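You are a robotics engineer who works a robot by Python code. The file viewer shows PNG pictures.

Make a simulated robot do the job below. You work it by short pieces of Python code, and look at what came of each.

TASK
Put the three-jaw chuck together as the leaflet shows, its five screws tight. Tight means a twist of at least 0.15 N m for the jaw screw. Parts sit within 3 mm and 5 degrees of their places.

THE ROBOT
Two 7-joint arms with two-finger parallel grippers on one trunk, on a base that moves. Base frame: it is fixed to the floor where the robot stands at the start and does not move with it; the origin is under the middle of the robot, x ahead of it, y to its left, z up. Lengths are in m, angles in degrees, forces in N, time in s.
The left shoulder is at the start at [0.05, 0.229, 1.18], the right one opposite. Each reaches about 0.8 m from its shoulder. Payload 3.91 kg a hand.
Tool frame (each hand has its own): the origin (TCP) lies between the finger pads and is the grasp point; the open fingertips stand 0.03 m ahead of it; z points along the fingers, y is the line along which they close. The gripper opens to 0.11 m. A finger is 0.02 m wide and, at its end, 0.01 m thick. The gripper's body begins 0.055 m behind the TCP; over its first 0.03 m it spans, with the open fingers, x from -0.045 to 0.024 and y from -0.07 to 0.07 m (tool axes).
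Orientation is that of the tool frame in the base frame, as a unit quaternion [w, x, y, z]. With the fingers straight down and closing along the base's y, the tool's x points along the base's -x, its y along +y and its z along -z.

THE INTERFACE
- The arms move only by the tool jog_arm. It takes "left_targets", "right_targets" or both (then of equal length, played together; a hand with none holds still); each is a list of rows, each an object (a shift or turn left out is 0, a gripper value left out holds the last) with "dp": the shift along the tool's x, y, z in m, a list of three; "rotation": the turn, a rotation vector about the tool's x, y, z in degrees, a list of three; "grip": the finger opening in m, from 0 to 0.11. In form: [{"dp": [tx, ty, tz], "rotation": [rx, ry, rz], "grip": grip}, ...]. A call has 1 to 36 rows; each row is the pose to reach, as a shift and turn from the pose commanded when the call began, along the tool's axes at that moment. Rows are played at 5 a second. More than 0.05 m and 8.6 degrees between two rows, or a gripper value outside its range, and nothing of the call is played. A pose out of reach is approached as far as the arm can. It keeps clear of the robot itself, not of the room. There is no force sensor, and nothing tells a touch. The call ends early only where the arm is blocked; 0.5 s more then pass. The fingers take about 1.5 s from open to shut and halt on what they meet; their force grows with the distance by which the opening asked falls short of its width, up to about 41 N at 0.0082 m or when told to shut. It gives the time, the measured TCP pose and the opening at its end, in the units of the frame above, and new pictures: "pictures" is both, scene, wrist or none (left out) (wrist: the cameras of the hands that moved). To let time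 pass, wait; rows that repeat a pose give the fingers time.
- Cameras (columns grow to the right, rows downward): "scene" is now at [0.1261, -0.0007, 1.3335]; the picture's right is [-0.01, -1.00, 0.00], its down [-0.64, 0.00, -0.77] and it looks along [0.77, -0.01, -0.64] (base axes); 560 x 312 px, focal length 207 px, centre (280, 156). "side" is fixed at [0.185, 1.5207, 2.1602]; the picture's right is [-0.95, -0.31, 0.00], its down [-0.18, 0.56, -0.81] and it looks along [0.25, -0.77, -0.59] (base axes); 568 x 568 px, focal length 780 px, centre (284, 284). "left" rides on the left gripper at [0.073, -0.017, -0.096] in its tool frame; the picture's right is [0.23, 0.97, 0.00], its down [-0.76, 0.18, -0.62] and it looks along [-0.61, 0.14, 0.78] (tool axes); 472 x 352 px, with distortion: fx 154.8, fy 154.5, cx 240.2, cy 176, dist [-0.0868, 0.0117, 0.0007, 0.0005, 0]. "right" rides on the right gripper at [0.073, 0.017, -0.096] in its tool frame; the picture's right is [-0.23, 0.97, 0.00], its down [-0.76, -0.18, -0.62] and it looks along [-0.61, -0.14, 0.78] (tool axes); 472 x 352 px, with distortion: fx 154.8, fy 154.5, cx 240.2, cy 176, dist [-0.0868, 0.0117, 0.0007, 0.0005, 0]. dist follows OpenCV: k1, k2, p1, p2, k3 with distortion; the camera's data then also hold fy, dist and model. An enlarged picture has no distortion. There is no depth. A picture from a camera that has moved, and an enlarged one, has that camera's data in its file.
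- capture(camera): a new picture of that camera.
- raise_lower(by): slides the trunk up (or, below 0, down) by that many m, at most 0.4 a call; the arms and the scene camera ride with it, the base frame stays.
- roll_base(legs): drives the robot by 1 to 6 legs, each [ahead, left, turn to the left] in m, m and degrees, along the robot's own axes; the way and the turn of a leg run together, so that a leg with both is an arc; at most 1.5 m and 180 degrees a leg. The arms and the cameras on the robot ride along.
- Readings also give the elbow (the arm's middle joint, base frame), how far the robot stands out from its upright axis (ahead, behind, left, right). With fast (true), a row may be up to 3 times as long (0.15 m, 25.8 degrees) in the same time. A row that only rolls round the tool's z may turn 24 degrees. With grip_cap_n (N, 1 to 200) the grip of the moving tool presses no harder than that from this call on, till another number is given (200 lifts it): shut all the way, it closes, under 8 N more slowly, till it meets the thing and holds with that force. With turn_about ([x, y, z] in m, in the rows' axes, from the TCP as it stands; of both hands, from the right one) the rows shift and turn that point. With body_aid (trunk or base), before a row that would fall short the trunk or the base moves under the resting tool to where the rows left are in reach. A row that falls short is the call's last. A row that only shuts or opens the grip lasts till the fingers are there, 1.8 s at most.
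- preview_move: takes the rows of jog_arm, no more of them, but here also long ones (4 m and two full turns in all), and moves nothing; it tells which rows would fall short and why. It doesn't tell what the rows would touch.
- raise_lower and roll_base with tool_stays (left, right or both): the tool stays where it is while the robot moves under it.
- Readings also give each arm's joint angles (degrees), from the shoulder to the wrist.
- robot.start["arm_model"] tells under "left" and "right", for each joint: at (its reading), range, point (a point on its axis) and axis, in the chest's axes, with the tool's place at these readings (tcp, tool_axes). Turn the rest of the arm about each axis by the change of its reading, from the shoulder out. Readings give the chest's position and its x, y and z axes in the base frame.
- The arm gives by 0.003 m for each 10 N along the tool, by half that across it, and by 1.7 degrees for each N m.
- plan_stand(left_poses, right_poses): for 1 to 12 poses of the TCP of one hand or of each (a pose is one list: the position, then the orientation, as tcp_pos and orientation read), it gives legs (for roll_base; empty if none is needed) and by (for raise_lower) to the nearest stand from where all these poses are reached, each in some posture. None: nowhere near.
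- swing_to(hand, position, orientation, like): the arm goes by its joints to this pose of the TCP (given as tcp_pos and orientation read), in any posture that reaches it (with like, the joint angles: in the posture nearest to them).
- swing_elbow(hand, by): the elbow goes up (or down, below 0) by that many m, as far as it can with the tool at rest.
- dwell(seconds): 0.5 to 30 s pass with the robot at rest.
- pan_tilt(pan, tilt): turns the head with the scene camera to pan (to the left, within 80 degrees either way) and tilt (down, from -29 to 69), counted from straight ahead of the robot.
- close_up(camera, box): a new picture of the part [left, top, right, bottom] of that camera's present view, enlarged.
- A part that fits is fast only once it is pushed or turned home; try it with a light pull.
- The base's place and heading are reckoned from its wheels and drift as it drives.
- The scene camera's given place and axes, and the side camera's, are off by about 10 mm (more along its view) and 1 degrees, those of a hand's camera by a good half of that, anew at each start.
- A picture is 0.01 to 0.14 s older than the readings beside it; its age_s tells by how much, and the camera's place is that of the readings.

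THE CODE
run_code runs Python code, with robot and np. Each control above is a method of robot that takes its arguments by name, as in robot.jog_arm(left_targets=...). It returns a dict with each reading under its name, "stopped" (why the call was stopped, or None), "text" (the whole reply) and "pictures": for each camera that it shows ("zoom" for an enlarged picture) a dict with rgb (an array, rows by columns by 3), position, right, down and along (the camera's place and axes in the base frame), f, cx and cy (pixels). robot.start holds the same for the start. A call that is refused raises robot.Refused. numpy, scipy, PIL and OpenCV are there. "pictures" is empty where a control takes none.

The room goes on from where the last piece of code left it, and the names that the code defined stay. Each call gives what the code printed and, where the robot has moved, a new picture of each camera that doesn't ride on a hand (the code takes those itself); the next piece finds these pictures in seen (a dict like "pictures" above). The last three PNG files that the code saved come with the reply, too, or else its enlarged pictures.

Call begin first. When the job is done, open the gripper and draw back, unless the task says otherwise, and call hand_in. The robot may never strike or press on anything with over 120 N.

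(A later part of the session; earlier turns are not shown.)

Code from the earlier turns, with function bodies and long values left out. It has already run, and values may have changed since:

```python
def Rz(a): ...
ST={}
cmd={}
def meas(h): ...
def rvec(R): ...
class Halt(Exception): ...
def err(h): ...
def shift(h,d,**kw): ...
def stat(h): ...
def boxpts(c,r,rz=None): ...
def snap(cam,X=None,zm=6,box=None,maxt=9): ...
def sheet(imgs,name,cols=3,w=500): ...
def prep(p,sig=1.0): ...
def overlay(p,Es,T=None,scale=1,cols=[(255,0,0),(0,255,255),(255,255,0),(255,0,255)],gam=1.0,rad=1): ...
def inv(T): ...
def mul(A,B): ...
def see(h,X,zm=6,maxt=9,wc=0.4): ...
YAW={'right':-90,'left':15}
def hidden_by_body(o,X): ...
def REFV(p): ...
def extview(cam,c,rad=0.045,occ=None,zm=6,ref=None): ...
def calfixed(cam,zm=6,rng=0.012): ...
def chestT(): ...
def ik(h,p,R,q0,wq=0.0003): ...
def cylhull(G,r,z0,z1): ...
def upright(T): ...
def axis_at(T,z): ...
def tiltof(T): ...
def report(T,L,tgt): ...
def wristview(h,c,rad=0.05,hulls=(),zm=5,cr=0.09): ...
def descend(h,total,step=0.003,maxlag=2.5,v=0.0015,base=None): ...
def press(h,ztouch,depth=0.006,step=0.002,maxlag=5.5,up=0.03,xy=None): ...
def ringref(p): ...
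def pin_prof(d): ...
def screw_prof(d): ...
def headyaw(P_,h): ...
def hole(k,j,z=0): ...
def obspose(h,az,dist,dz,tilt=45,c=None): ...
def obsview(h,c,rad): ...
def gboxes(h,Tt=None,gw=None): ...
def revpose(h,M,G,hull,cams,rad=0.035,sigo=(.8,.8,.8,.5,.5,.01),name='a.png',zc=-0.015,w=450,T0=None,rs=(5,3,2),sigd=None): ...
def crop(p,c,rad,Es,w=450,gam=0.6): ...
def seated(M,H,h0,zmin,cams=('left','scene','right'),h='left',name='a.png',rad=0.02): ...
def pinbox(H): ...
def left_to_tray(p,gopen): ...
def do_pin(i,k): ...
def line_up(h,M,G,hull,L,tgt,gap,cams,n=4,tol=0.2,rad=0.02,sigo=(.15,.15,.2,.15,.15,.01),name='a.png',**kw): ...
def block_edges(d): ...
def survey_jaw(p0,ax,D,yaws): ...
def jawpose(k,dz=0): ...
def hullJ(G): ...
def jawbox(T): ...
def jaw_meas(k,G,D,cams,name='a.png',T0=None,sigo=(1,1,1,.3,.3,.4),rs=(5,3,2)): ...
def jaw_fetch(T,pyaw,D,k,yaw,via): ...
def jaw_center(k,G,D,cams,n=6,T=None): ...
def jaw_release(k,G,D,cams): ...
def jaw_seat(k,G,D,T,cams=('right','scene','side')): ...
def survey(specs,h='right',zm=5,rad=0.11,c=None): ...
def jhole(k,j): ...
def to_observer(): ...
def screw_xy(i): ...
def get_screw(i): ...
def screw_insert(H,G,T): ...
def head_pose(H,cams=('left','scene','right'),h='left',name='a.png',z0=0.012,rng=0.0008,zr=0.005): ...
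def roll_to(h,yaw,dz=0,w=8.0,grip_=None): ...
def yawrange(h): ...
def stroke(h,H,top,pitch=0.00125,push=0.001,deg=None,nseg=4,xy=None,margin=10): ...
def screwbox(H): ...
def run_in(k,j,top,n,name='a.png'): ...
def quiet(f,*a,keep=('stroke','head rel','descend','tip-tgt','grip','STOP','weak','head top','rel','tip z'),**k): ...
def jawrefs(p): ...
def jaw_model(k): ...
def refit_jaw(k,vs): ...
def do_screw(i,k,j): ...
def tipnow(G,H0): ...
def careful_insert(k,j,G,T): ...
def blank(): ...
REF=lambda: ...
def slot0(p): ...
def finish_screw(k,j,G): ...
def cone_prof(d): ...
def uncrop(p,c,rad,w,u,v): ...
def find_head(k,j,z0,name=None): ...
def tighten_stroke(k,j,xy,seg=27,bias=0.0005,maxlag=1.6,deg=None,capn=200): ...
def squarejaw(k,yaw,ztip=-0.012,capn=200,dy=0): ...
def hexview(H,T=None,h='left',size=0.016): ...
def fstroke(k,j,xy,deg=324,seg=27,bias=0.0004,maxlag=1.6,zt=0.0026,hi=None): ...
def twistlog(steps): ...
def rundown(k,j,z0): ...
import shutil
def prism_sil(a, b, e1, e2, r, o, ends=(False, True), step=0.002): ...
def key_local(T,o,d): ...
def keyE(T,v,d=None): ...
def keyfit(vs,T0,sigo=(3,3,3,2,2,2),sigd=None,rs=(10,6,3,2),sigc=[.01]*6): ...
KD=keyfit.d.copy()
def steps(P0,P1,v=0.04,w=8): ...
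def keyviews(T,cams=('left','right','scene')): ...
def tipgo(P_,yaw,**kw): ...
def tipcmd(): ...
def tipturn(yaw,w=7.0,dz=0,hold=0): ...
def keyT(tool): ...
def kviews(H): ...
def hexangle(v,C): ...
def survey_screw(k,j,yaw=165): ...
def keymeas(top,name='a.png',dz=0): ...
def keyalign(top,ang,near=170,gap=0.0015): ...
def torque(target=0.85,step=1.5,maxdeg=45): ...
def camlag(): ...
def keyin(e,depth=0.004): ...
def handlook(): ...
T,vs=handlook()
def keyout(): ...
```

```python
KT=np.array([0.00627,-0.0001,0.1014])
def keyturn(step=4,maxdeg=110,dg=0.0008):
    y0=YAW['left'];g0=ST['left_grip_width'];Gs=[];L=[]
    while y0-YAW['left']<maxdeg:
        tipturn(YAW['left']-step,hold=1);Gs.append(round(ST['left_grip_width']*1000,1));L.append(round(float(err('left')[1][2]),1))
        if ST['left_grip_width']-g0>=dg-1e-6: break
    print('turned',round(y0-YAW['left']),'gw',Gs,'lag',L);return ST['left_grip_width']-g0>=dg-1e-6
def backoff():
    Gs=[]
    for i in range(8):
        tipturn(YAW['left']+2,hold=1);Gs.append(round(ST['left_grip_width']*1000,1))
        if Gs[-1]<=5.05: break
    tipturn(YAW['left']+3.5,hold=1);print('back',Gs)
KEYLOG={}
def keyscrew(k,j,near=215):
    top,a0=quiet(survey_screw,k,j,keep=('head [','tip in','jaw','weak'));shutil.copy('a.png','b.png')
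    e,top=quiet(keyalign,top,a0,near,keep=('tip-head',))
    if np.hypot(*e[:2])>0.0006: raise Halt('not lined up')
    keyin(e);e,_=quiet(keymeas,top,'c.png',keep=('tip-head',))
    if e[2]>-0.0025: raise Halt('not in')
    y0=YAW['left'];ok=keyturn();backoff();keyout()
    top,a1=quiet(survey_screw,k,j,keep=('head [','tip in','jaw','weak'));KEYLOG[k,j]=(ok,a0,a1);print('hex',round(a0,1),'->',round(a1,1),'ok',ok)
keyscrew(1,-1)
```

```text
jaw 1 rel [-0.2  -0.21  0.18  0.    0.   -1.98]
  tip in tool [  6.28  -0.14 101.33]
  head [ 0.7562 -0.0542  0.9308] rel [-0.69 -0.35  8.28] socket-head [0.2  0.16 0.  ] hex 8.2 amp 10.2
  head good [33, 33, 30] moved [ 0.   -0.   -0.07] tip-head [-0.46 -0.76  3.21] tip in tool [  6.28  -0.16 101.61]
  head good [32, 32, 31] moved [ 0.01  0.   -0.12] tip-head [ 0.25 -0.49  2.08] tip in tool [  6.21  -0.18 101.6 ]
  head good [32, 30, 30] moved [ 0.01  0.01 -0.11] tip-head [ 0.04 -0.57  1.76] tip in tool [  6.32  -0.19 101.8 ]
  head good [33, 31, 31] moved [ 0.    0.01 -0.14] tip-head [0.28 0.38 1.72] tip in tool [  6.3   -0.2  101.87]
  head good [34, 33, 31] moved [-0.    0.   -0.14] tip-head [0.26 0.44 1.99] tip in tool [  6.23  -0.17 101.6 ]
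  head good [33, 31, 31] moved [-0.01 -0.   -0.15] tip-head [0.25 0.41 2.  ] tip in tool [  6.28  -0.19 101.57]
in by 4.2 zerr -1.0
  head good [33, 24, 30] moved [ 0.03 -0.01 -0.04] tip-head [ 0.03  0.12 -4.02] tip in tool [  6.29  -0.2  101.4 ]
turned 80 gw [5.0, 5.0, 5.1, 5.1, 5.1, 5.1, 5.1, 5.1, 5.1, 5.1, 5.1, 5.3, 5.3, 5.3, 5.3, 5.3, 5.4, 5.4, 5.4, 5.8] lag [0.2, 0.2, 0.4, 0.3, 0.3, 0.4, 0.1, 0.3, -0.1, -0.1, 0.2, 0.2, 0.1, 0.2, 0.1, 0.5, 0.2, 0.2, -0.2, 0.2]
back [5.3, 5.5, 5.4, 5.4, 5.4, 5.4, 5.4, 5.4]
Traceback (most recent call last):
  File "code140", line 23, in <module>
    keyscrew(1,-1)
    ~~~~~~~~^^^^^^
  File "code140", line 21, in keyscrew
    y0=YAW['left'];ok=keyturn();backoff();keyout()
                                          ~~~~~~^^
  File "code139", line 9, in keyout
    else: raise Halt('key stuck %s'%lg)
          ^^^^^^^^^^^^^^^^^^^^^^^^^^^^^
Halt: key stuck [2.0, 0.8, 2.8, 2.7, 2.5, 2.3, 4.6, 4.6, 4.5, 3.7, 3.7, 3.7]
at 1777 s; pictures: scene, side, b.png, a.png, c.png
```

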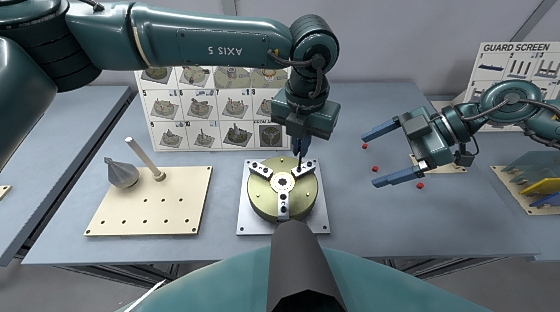

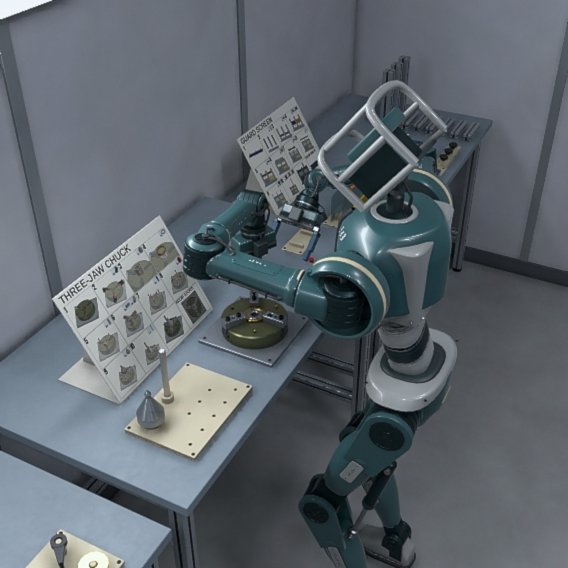

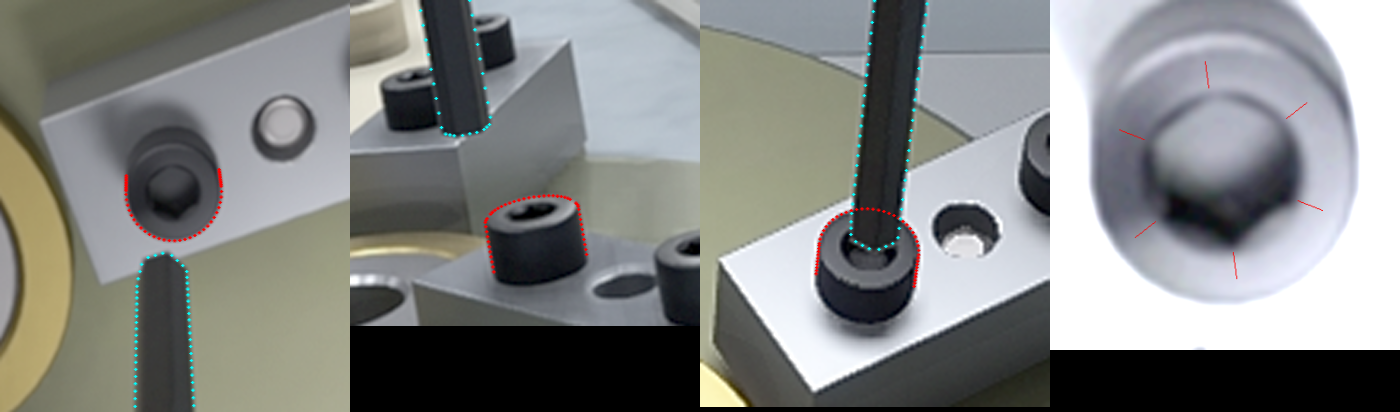

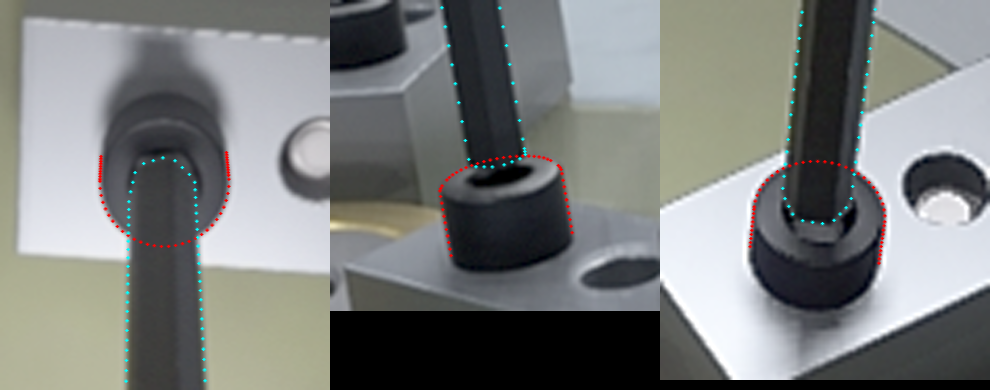

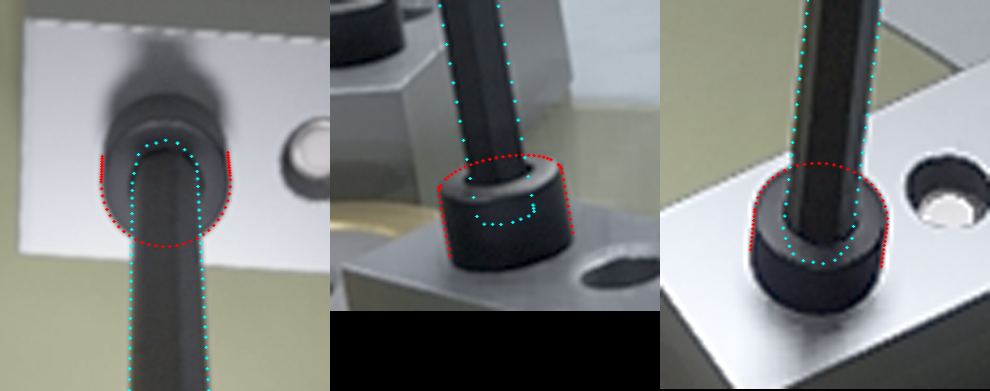

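```python
def keystate(name='a.png',cams=('left','right','scene')):
    tool=meas('left');T=keyT(tool);X=np.vstack([boxpts(T[0],0.038,0.008),boxpts(T[0]-[0,0,0.09],0.012,0.012)]);vs=[]
    for c in cams:
        p=see(c,X,6,maxt=6) if c!='scene' else snap(c,X,6)
        prep(p);p['occ']=gboxes('left')+gboxes('right');vs.append(p)
    tool=vs[0]['tool'];T=keyT(tool);best=None
    for tw in(-8,0,8):
        T1=quiet(keyfit,vs,(T[0],Rz(tw)@T[1]),(1.5,1.5,1.5,1.5,1.5,4),None,(8,4,2.5),(.5,.5,.5,.05,.05,.05),keep=());g=sum(keyfit.good)
        if best is None or g>best[0]: best=(g,T1,keyfit.good)
    T1=best[1];G=mul(inv(tool),T1);print('good',best[2],'origin',np.round(G[0]*1000,1),'tip',np.round((G[0]-G[1][:,2]*KD[0])*1000,1),'rot(world)',np.round(rvec(T1[1]@T[1].T),1),'gw',ST['left_grip_width'])
    if name: sheet([overlay(v,[keyE(T1,v)],scale=480/v['rgb'].shape[1],gam=0.6) for v in vs],name,3,480)
    return T1
T=keystate();stat('left');print(YAW,tipcmd(),jhole(1,-1))
```

```text
good [55, 84, 93] origin [ 5.9  0.  11.2] tip [  6.   -1.1 103.4] rot(world) [ 0.5 -0.5 -3.2] gw 0.0054
left p [ 0.7502 -0.0507  1.0294] err [-0.73 -0.78 -4.46] [-0.4   0.26 -0.24] g 0.0054 q [96.1, 8.2, -96.9, 93.2, -84.2, 83.3, 56.9] el [0.755, 0.25, 1.2494] t 1776.8
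{'right': -285, 'left': np.float64(142.67839042179816)} [ 0.756  -0.0536  0.9325] [ 0.7569 -0.0539  0.9225]
at 1777 s; pictures: a.png
```

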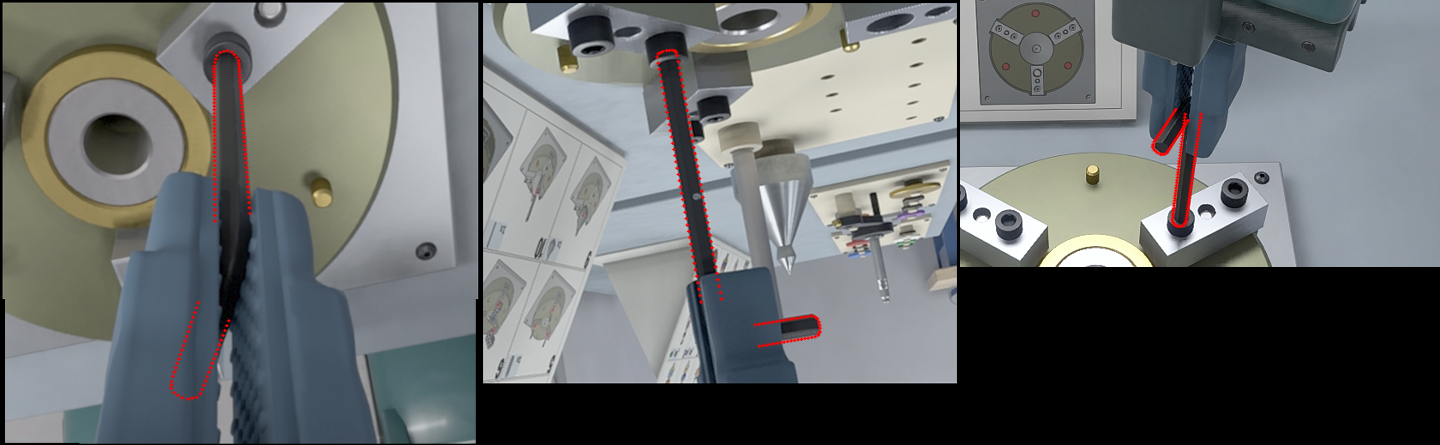

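```python
shift('left',[0,0,-0.004],v=0.002,hold=1);KT=np.array([0.0062,-0.0001,0.1034]);stat('left')
def keyturn(step=4,maxdeg=110,gmax=0.0058):
    y0=YAW['left'];Gs=[]
    while y0-YAW['left']<maxdeg:
        tipturn(YAW['left']-step,hold=1);Gs.append(round(ST['left_grip_width']*1000,1))
        if ST['left_grip_width']>=gmax-1e-6: break
    print('turned',round(y0-YAW['left']),'gw',Gs);return ST['left_grip_width']>=gmax-1e-6
def twist(name=None):
    T1=keystate(name);return rvec(T1[1]@keyT(meas('left'))[1].T)[2],T1
ok=keyturn(gmax=0.0059)
tw,T1=twist('a.png');print('twist',tw,YAW['left'])
tipturn(YAW['left']+tw+0.5,w=2,hold=1)
tw,T1=twist('b.png');print('twist',tw,YAW['left']);stat('left')
```

```text
left p [ 0.7502 -0.0506  1.0289] err [-0.73 -0.68 -0.96] [-0.36  0.36 -0.13] g 0.0054 q [95.9, 8.2, -96.9, 93.0, -84.2, 83.2, 56.8] el [0.7531, 0.2508, 1.2521] t 1777.5
turned 48 gw [5.3, 5.3, 5.3, 5.3, 5.4, 5.5, 5.5, 5.5, 5.6, 5.6, 5.6, 5.9]



good [48, 67, 85] origin [ 6.5 -0.8 11.3] tip [  6.4  -0.3 103.5] rot(world) [0.  0.4 4.2] gw 0.0059
twist 4.237079029356237 94.67839042179816



good [52, 70, 81] origin [ 6.6 -0.2 11.3] tip [  6.   -0.3 103.5] rot(world) [ 0.4 -0.   0.3] gw 0.0055
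twist 0.7018652959883168 99.4154694511544
left p [ 0.7548 -0.0465  1.0287] err [-0.01  1.   -1.16] [-0.41  0.05 -0.82] g 0.0055 q [94.7, 8.8, -95.7, 93.0, -85.7, 84.4, 12.5] el [0.7539, 0.2547, 1.2439] t 1785.4
at 1785 s; pictures: scene, side, a.png, b.png
```

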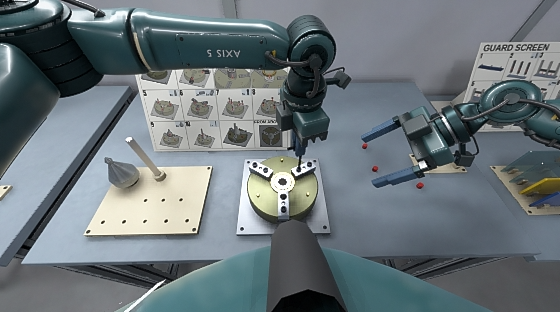

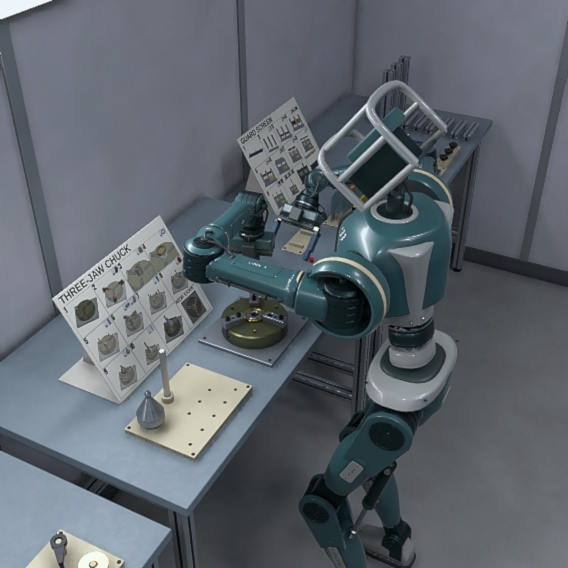

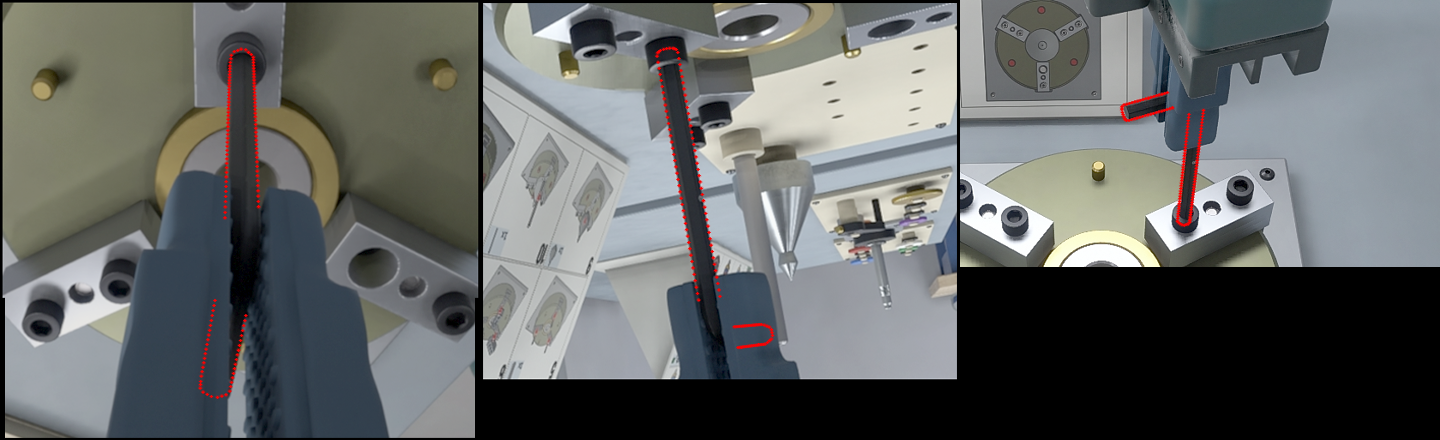

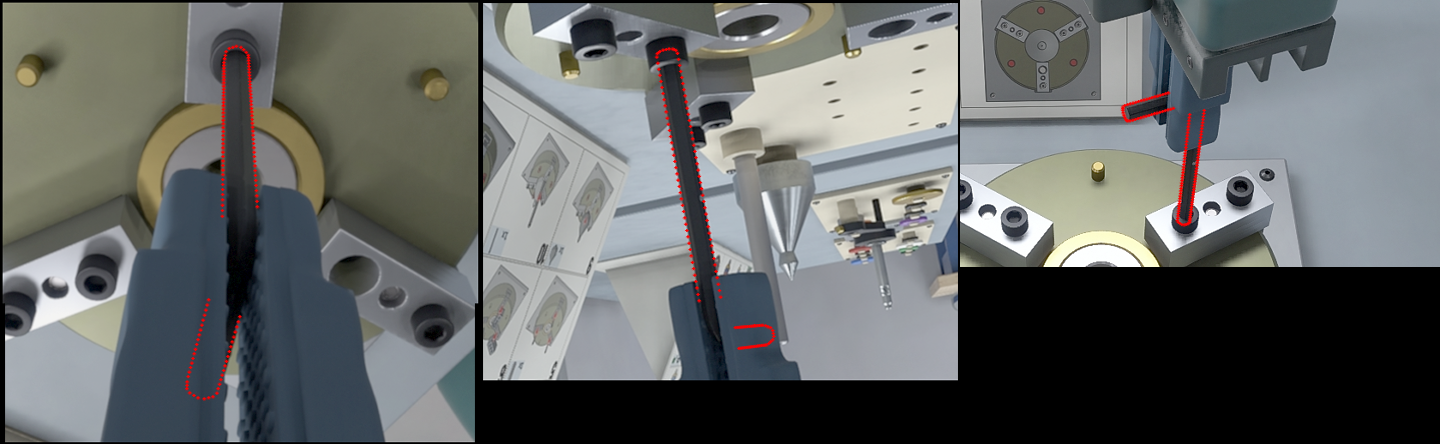

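```python
def keyout(pre=1.0):
    if pre: tipturn(YAW['left']+pre,hold=1)
    z0=meas('left')[0][2];c0=cmd['left'][0][2];lg=[];extra=0
    for i in range(10):
        got=meas('left')[0][2]-z0;lag=(cmd['left'][0][2]-c0)-got
        if got>0.007: break
        if lag>0.003:
            tw,_=twist()
            if abs(tw)<0.4 and extra>=2: raise Halt('key stuck %s'%lg)
            tipturn(YAW['left']+np.clip(tw+0.5*np.sign(tw),-2,2),hold=1);extra+=1
        else: shift('left',[0,0,0.002],v=0.002,hold=1)
        lg.append(round(float((cmd['left'][0][2]-c0-(meas('left')[0][2]-z0))*1000),1))
    else: raise Halt('key stuck %s'%lg)
    print('out',lg,'yaw',round(YAW['left'],1),'gw',ST['left_grip_width'])
keyout()
top,ang=survey_screw(1,-1);stat('left')
```

```text
good [47, 76, 81] origin [ 6.4  0.2 10.2] tip [  5.6  -0.3 102.4] rot(world) [ 0.5 -0.2  0.2] gw 0.0054



good [52, 73, 78] origin [ 6.5  0.1 10.4] tip [  5.6  -0.6 102.7] rot(world) [ 0.7 -0.3 -0.6] gw 0.0054



good [43, 72, 75] origin [ 6.5  0.2 10.3] tip [  5.7  -0.4 102.5] rot(world) [ 0.6 -0.3 -0.5] gw 0.0054
Traceback (most recent call last):
  File "code143", line 15, in <module>
    keyout()
    ~~~~~~^^
  File "code143", line 9, in keyout
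    if abs(tw)<0.4 and extra>=2: raise Halt('key stuck %s'%lg)
                                 ^^^^^^^^^^^^^^^^^^^^^^^^^^^^^
Halt: key stuck [2.0, 3.5, 3.7, 3.6]
at 1788 s; pictures: scene, side, 4722_zoom.png, 4723_zoom.png, 4725_zoom.png
```

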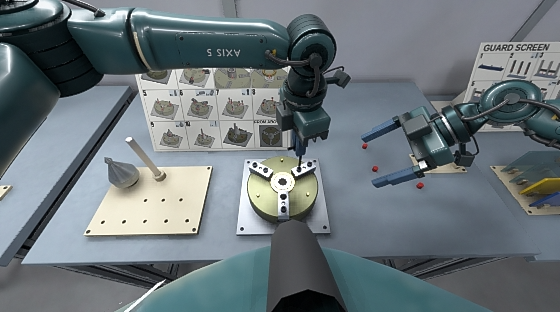

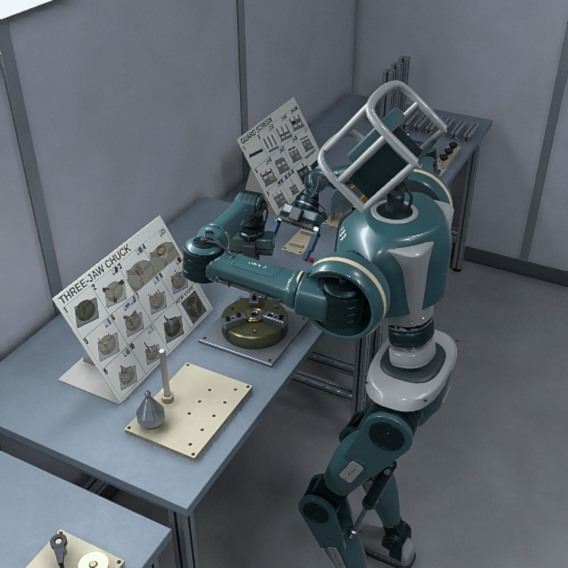

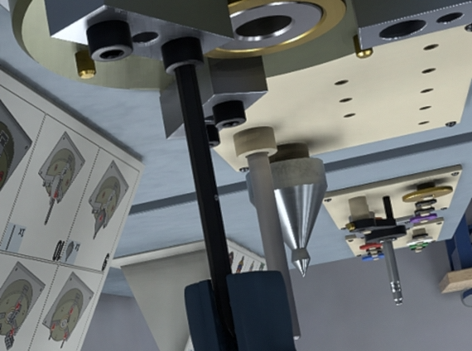

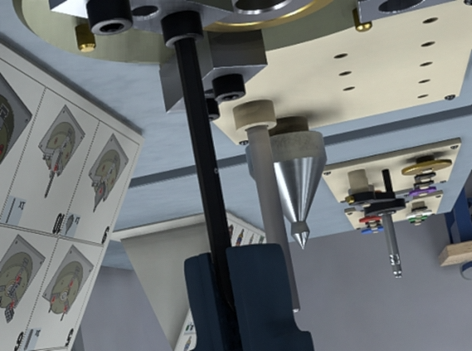

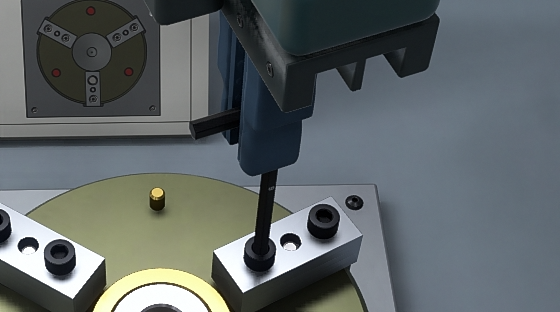

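```python
shift('left',[0,0,-0.003],v=0.002,hold=1)
tipturn(YAW['left']+3,w=1.5,hold=1);tw,_=twist();print(tw,YAW['left'])
def lift_out():
    z0=meas('left')[0][2];c0=cmd['left'][0][2];lg=[]
    for i in range(6):
        shift('left',[0,0,0.002],v=0.002,hold=1);got=meas('left')[0][2]-z0;lg.append(round(float(cmd['left'][0][2]-c0-got)*1000,1))
        if got>0.007 or lg[-1]>3.5: break
    print('out',lg,'yaw',round(YAW['left'],1),'gw',ST['left_grip_width']);return got>0.007
if lift_out(): top,ang=survey_screw(1,-1)
else: keystate('a.png')
stat('left')
```

```text
good [54, 71, 77] origin [ 6.8 -0.1  9.7] tip [  6.   -0.6 101.9] rot(world) [ 0.6 -0.2 -0.8] gw 0.0054
-0.3643631396737866 103.8798016749114
out [0.2, 0.9, -0.9, -1.1] yaw 103.9 gw 0.0054
  wrist ref n=283 med=0.34 [-1.39  0.43 -2.06 -0.09 -0.22  0.06]
  coarse 0.82 [-0. -0.  0.] 0
  fit n [57, 48, 56] / 60 med px [0.49, 0.46, 0.11] d [-0.09  0.14  0.03  0.    0.    0.11]
  jaw 1 rel [-0.04 -0.17  0.22  0.    0.   -1.87]
  coarse 0.88 [-0.4 -0.4  0. ]
  rev good/n ['50/50', '44/47', '34/49'] d [-0.39  0.1  -0.12  0.    0.    0.  ] 
  key good ['66/132', '26/132', '54/132'] d [ 0.24  0.17 -0.37  0.    0.    0.  ] [92.24 32.76  3.33]
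  tip in tool [  6.39  -0.33 103.77]
  head [ 0.756  -0.0541  0.9308] rel [-0.79 -0.3   8.18] socket-head [0.2  0.08 0.  ] hex 46.5 amp 8.1
left p [ 0.7415 -0.0494  1.047 ] err [-1.64  0.91 -2.25] [-0.03 -0.23 -0.06] g 0.0054 q [99.5, 8.0, -97.0, 94.5, -81.1, 83.6, 80.6] el [0.7517, 0.25, 1.2643] t 1795.4
at 1795 s; pictures: scene, side, a.png
```

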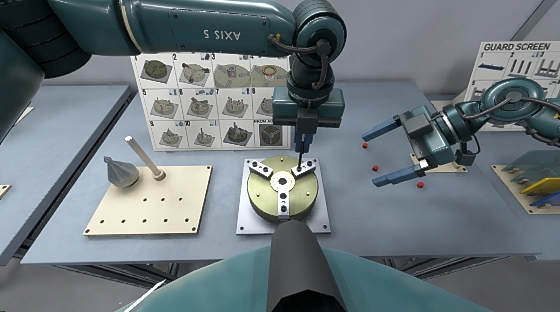

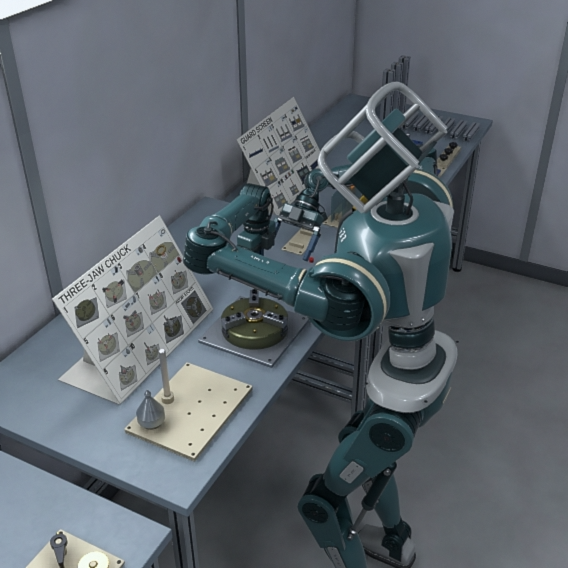

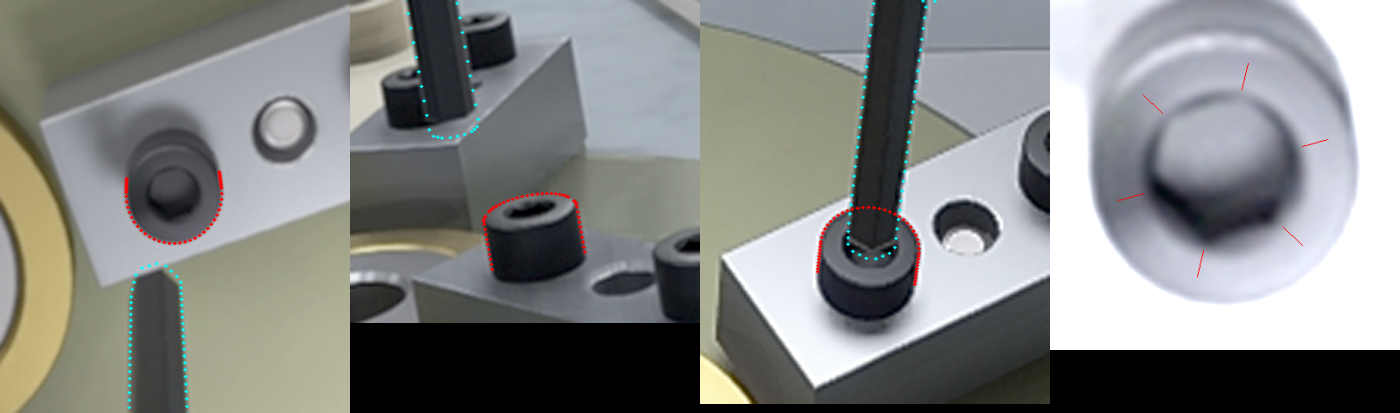

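```python
KT=np.array([0.0063,-0.0002,0.1012])
def retip(top):
    global KT
    vs,Tk,kb=kviews(top);Tk2=keyfit(vs,Tk,sigo=(.7,.7,1.5,.01,.01,.01),rs=(8,5,3,2));tip=Tk2[0]-Tk2[1][:,2]*KD[0]
    KT=(tip-vs[0]['tool'][0])@vs[0]['tool'][1];print('KT',np.round(KT*1000,2),keyfit.good)
retip(top)
def keyscrew(k,j,near=215):
    top,a0=quiet(survey_screw,k,j,keep=('head [','tip in','jaw','weak'));shutil.copy('a.png','b.png')
    e,top=quiet(keyalign,top,a0,near,keep=('tip-head',))
    if np.hypot(*e[:2])>0.0006: raise Halt('not lined up')
    keyin(e,0.0036);e,_=quiet(keymeas,top,'c.png',keep=('tip-head',))
    if e[2]>-0.0025: raise Halt('not in')
    g0=ST['left_grip_width'];y0=YAW['left'];ok=keyturn(maxdeg=100,gmax=max(0.0060,g0+0.0006))
    tw,_=twist();print('twist',round(tw,1),'gw0',g0)
    tipturn(YAW['left']+np.clip(tw,1,9)+4.5,w=2,hold=1)
    if not lift_out(): keystate('a.png');raise Halt('stuck')
    top,a1=quiet(survey_screw,k,j,keep=('head [','tip in','jaw','weak'));KEYLOG[k,j]=(ok,a0,a1);print('hex',round(a0,1),'->',round(a1,1),'turn',round(60+(a0-a1)%60),'(mod 60) ok',ok)
keyscrew(2,-1)
```

```text
wrist ref n=281 med=0.35 [-1.4   0.42 -2.07 -0.08 -0.22  0.06]
  key good ['72/132', '27/132', '51/132'] d [ 0.15  0.11 -0.27  0.    0.    0.  ] [92.24 32.76  3.33]
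KT [  6.41  -0.34 101.47] [72, 27, 51]
  jaw 2 rel [-0.07  0.34  0.2   0.    0.   -3.27]
  tip in tool [  6.27  -0.33 101.79]
  head [0.77   0.0264 0.9306] rel [-0.07 -0.14  8.  ] socket-head [0.12 0.04 0.  ] hex 15.3 amp 9.7
  head good [34, 32, 31] moved [ 0.26 -0.02 -0.04] tip-head [-0.51 -0.44  3.31] tip in tool [  6.5   -0.43 101.65]
  head good [34, 23, 31] moved [ 0.28 -0.03  0.08] tip-head [-1.23 -0.39  1.27] tip in tool [  6.54  -0.42 101.84]
  head good [33, 30, 32] moved [ 0.27 -0.01  0.03] tip-head [-0.02  0.22  1.24] tip in tool [  6.55  -0.41 101.89]
in by 2.9 zerr -2.6
  head good [33, 20, 31] moved [-0.   -0.03  0.05] tip-head [ 0.17 -0.04 -3.22] tip in tool [  6.52  -0.39 101.46]
turned 88 gw [5.4, 5.5, 5.5, 5.5, 5.5, 5.5, 5.5, 5.5, 5.4, 5.4, 5.4, 5.4, 5.4, 5.5, 5.5, 5.5, 5.5, 5.5, 5.6, 5.6, 5.7, 6.2]



good [63, 74, 76] origin [ 6.2 -0.9  8.9] tip [  6.1   0.2 101.1] rot(world) [-0.1  0.6  8.9] gw 0.0062
twist 8.9 gw0 0.0054
out [1.7, 1.0, 1.3, 2.1, 0.8] yaw 120.7 gw 0.0052
  jaw 2 rel [ 0.11  0.35  0.15  0.    0.   -3.4 ]
  tip in tool [  5.42  -0.24 101.98]
  head [0.7699 0.0263 0.9306] rel [-0.06 -0.17  8.03] socket-head [0.12 0.04 0.  ] hex 59.4 amp 11.5
hex 15.3 -> 59.4 turn 76 (mod 60) ok True
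at 1821 s; pictures: scene, side, b.png, c.png, a.png
```

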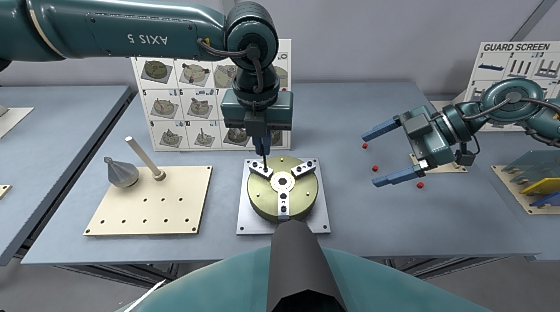

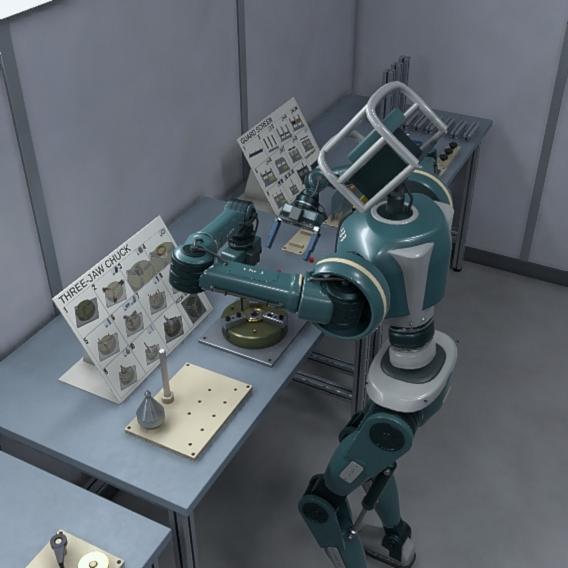

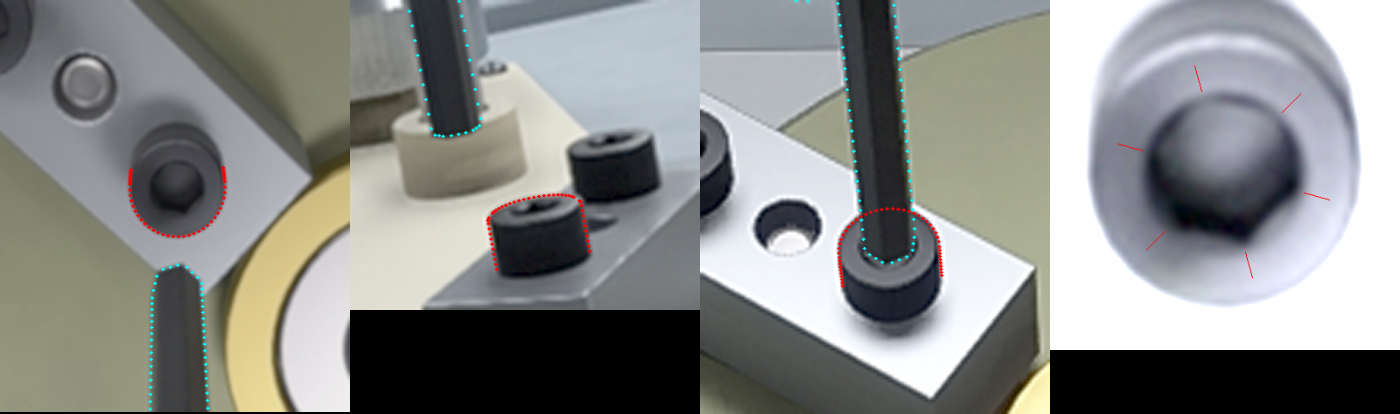

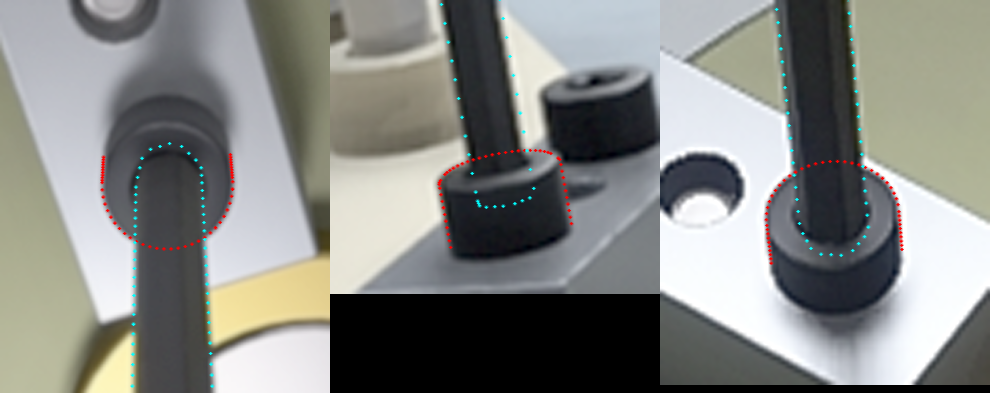

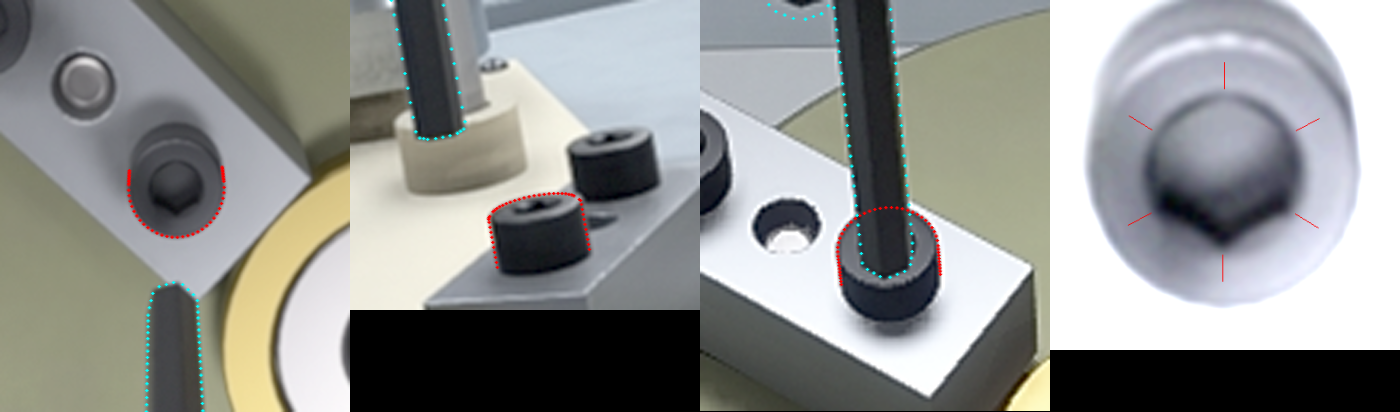

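```python
retip(jhole(2,-1)+[0,0,0.0083])
keyscrew(2,1)
```

```text
wrist ref n=289 med=0.32 [-2.35 -1.52 -1.7  -0.09 -0.09 -0.01]
  key good ['57/132', '28/132', '56/132'] d [-1.    0.16 -0.49  0.    0.    0.  ] [92.24 32.76  3.33]
KT [  5.41  -0.24 101.95] [57, 28, 56]
  jaw 2 rel [-0.26  0.33  0.03  0.    0.   -3.39]
  tip in tool [  5.41  -0.16 101.73]
  head [0.7908 0.0504 0.9305] rel [-1.28  0.66  8.08] socket-head [0.12 0.04 0.  ] hex 8.0 amp 11.9
  head good [35, 36, 35] moved [ 0.23 -0.04 -0.05] tip-head [-1.63 -0.59  4.19] tip in tool [  5.59  -0.26 102.08]
  head good [32, 27, 34] moved [ 0.25 -0.05  0.03] tip-head [ 0.17 -1.06  1.42] tip in tool [  5.53  -0.23 102.07]
  head good [34, 27, 35] moved [ 0.26 -0.04  0.05] tip-head [ 0.33 -0.22  1.33] tip in tool [  5.56  -0.21 102.07]
  head good [33, 29, 35] moved [ 0.26 -0.04  0.04] tip-head [ 0.31 -0.07  1.34] tip in tool [  5.54  -0.22 102.09]
in by 3.5 zerr -1.9
  head good [33, 22, 35] moved [-0.01  0.01  0.03] tip-head [ 0.19 -0.15 -3.29] tip in tool [  5.57  -0.2  101.93]
turned 80 gw [5.2, 5.3, 5.3, 5.3, 5.4, 5.4, 5.4, 5.4, 5.4, 5.4, 5.4, 5.4, 5.5, 5.5, 5.7, 5.7, 5.7, 5.6, 5.7, 6.0]



good [60, 67, 72] origin [ 6.5 -0.8  9. ] tip [  5.7   0.3 101.2] rot(world) [0.3 0.8 7.6] gw 0.006
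twist 7.5 gw0 0.0052
out [0.2, 0.0, -0.6, 1.2, 0.1] yaw 120.0 gw 0.0054
  jaw 2 rel [-0.55  0.26  0.02  0.    0.   -3.36]
  tip in tool [  4.91  -0.1  101.58]
  head [0.7909 0.0507 0.9305] rel [-1.39  0.64  8.03] socket-head [0.16 0.04 0.  ] hex 1.2 amp 11.9
hex 8.0 -> 1.2 turn 67 (mod 60) ok True
at 1846 s; pictures: scene, side, b.png, c.png, a.png
```

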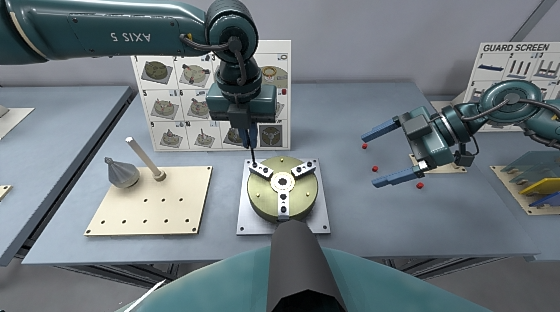

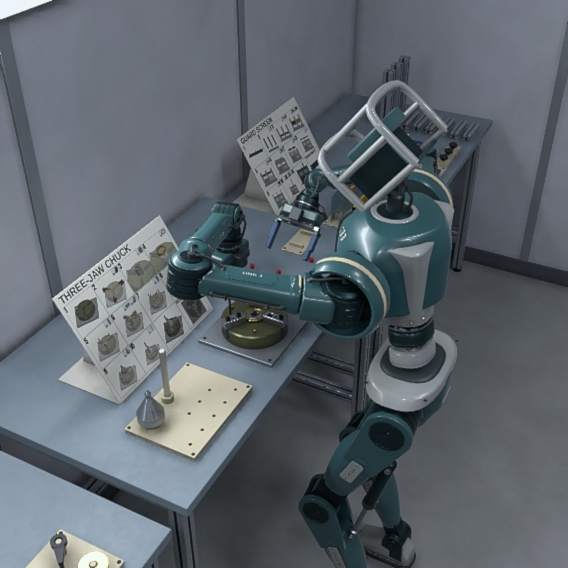

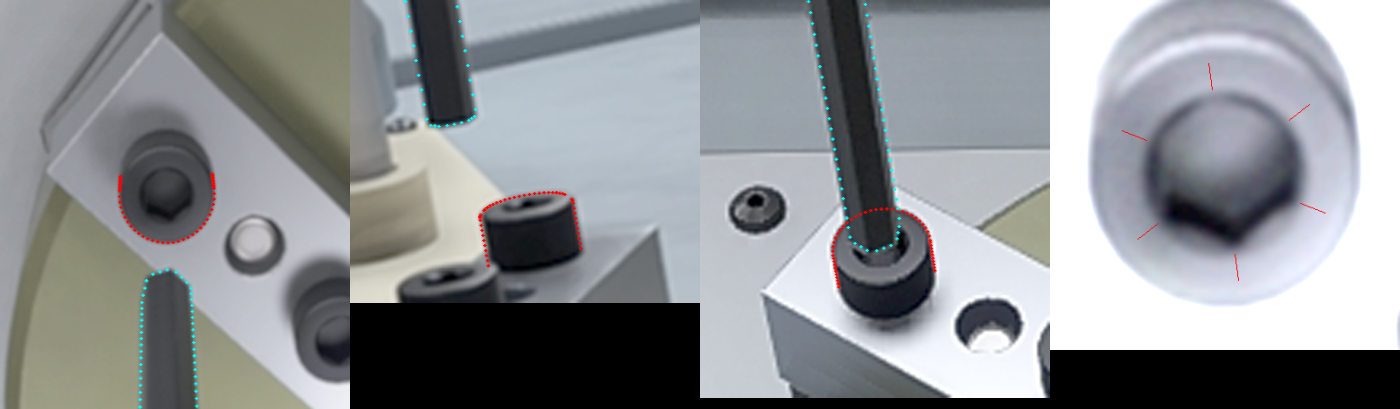

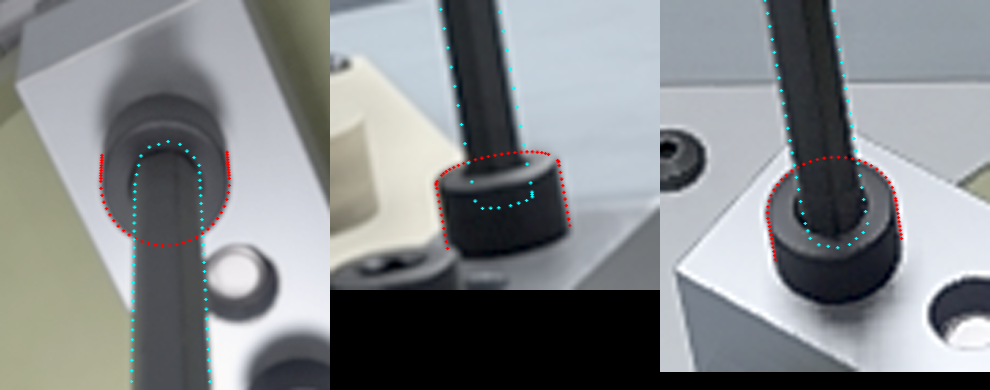

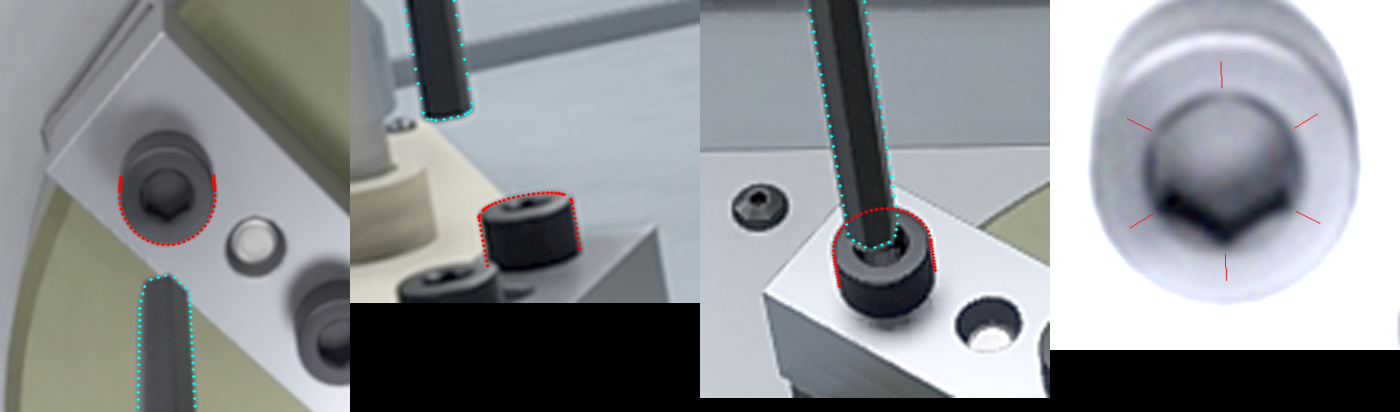

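```python
retip(jhole(2,1)+[0,0,0.0083])
shift('left',[0,0,0.008])
keyscrew(0,1)
```

```text
wrist ref n=255 med=0.35 [-1.3  -0.95 -0.89  0.21 -0.09  0.06]
  key good ['51/132', '24/132', '33/132'] d [-0.51 -0.01  0.35  0.    0.    0.  ] [92.24 32.76  3.33]
KT [  4.91  -0.1  101.6 ] [51, 24, 33]
  jaw 0 rel [ 0.04 -0.36  0.34  0.    0.   -0.47]
  tip in tool [  4.93  -0.25 101.21]
  head [0.6619 0.0041 0.9307] rel [-0.43 -0.18  8.12] socket-head [0.2  0.08 0.  ] hex 0.1 amp 11.7
  head good [34, 40, 0] moved [-0.04  0.03  0.04] tip-head [-1.26 -1.5   3.39] tip in tool [  4.54   0.02 101.5 ]
  head good [33, 37, 0] moved [-0.06  0.05 -0.02] tip-head [-0.68  0.33  2.38] tip in tool [  4.54   0.03 101.49]
  head good [33, 37, 2] moved [-0.05  0.09 -0.01] tip-head [0.3  0.83 2.19] tip in tool [  5.08  -0.23 101.55]
  head good [33, 37, 2] moved [-0.03  0.08 -0.02] tip-head [0.29 0.77 2.23] tip in tool [  5.04  -0.19 101.47]
  head good [33, 29, 0] moved [-0.04  0.09  0.01] tip-head [ 0.21 -1.32  1.06] tip in tool [  4.49   0.1  101.6 ]
  head good [33, 30, 0] moved [-0.06  0.06  0.02] tip-head [ 0.35 -0.3   0.98] tip in tool [  4.7   -0.02 101.64]
in by 3.5 zerr -1.4
  head good [33, 27, 0] moved [ 0.03 -0.06  0.03] tip-head [ 0.21 -0.36 -4.14] tip in tool [  4.38   0.18 101.91]
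turned 100 gw [5.4, 5.4, 5.5, 5.5, 5.5, 5.5, 5.5, 5.5, 5.6, 5.6, 5.6, 5.6, 5.6, 5.7, 5.7, 5.7, 5.7, 5.6, 5.6, 5.7, 5.7, 5.8, 5.8, 5.9, 6.4]



good [59, 66, 68] origin [ 5.8 -0.8  8.7] tip [  5.    0.3 100.9] rot(world) [-0.1  0.8  7.8] gw 0.0064
twist 7.7 gw0 0.0054
out [-1.0, -1.2, 1.5, 1.1, 0.8] yaw 152.2 gw 0.0054
  jaw 0 rel [ 0.02 -0.69  0.32  0.    0.   -0.24]
  tip in tool [  4.64  -0.37 101.29]
  head [0.6617 0.0037 0.9307] rel [-0.54 -0.16  8.07] socket-head [0.24 0.04 0.  ] hex 33.9 amp 7.5
hex 0.1 -> 33.9 turn 86 (mod 60) ok True
at 1876 s; pictures: scene, side, b.png, c.png, a.png
```

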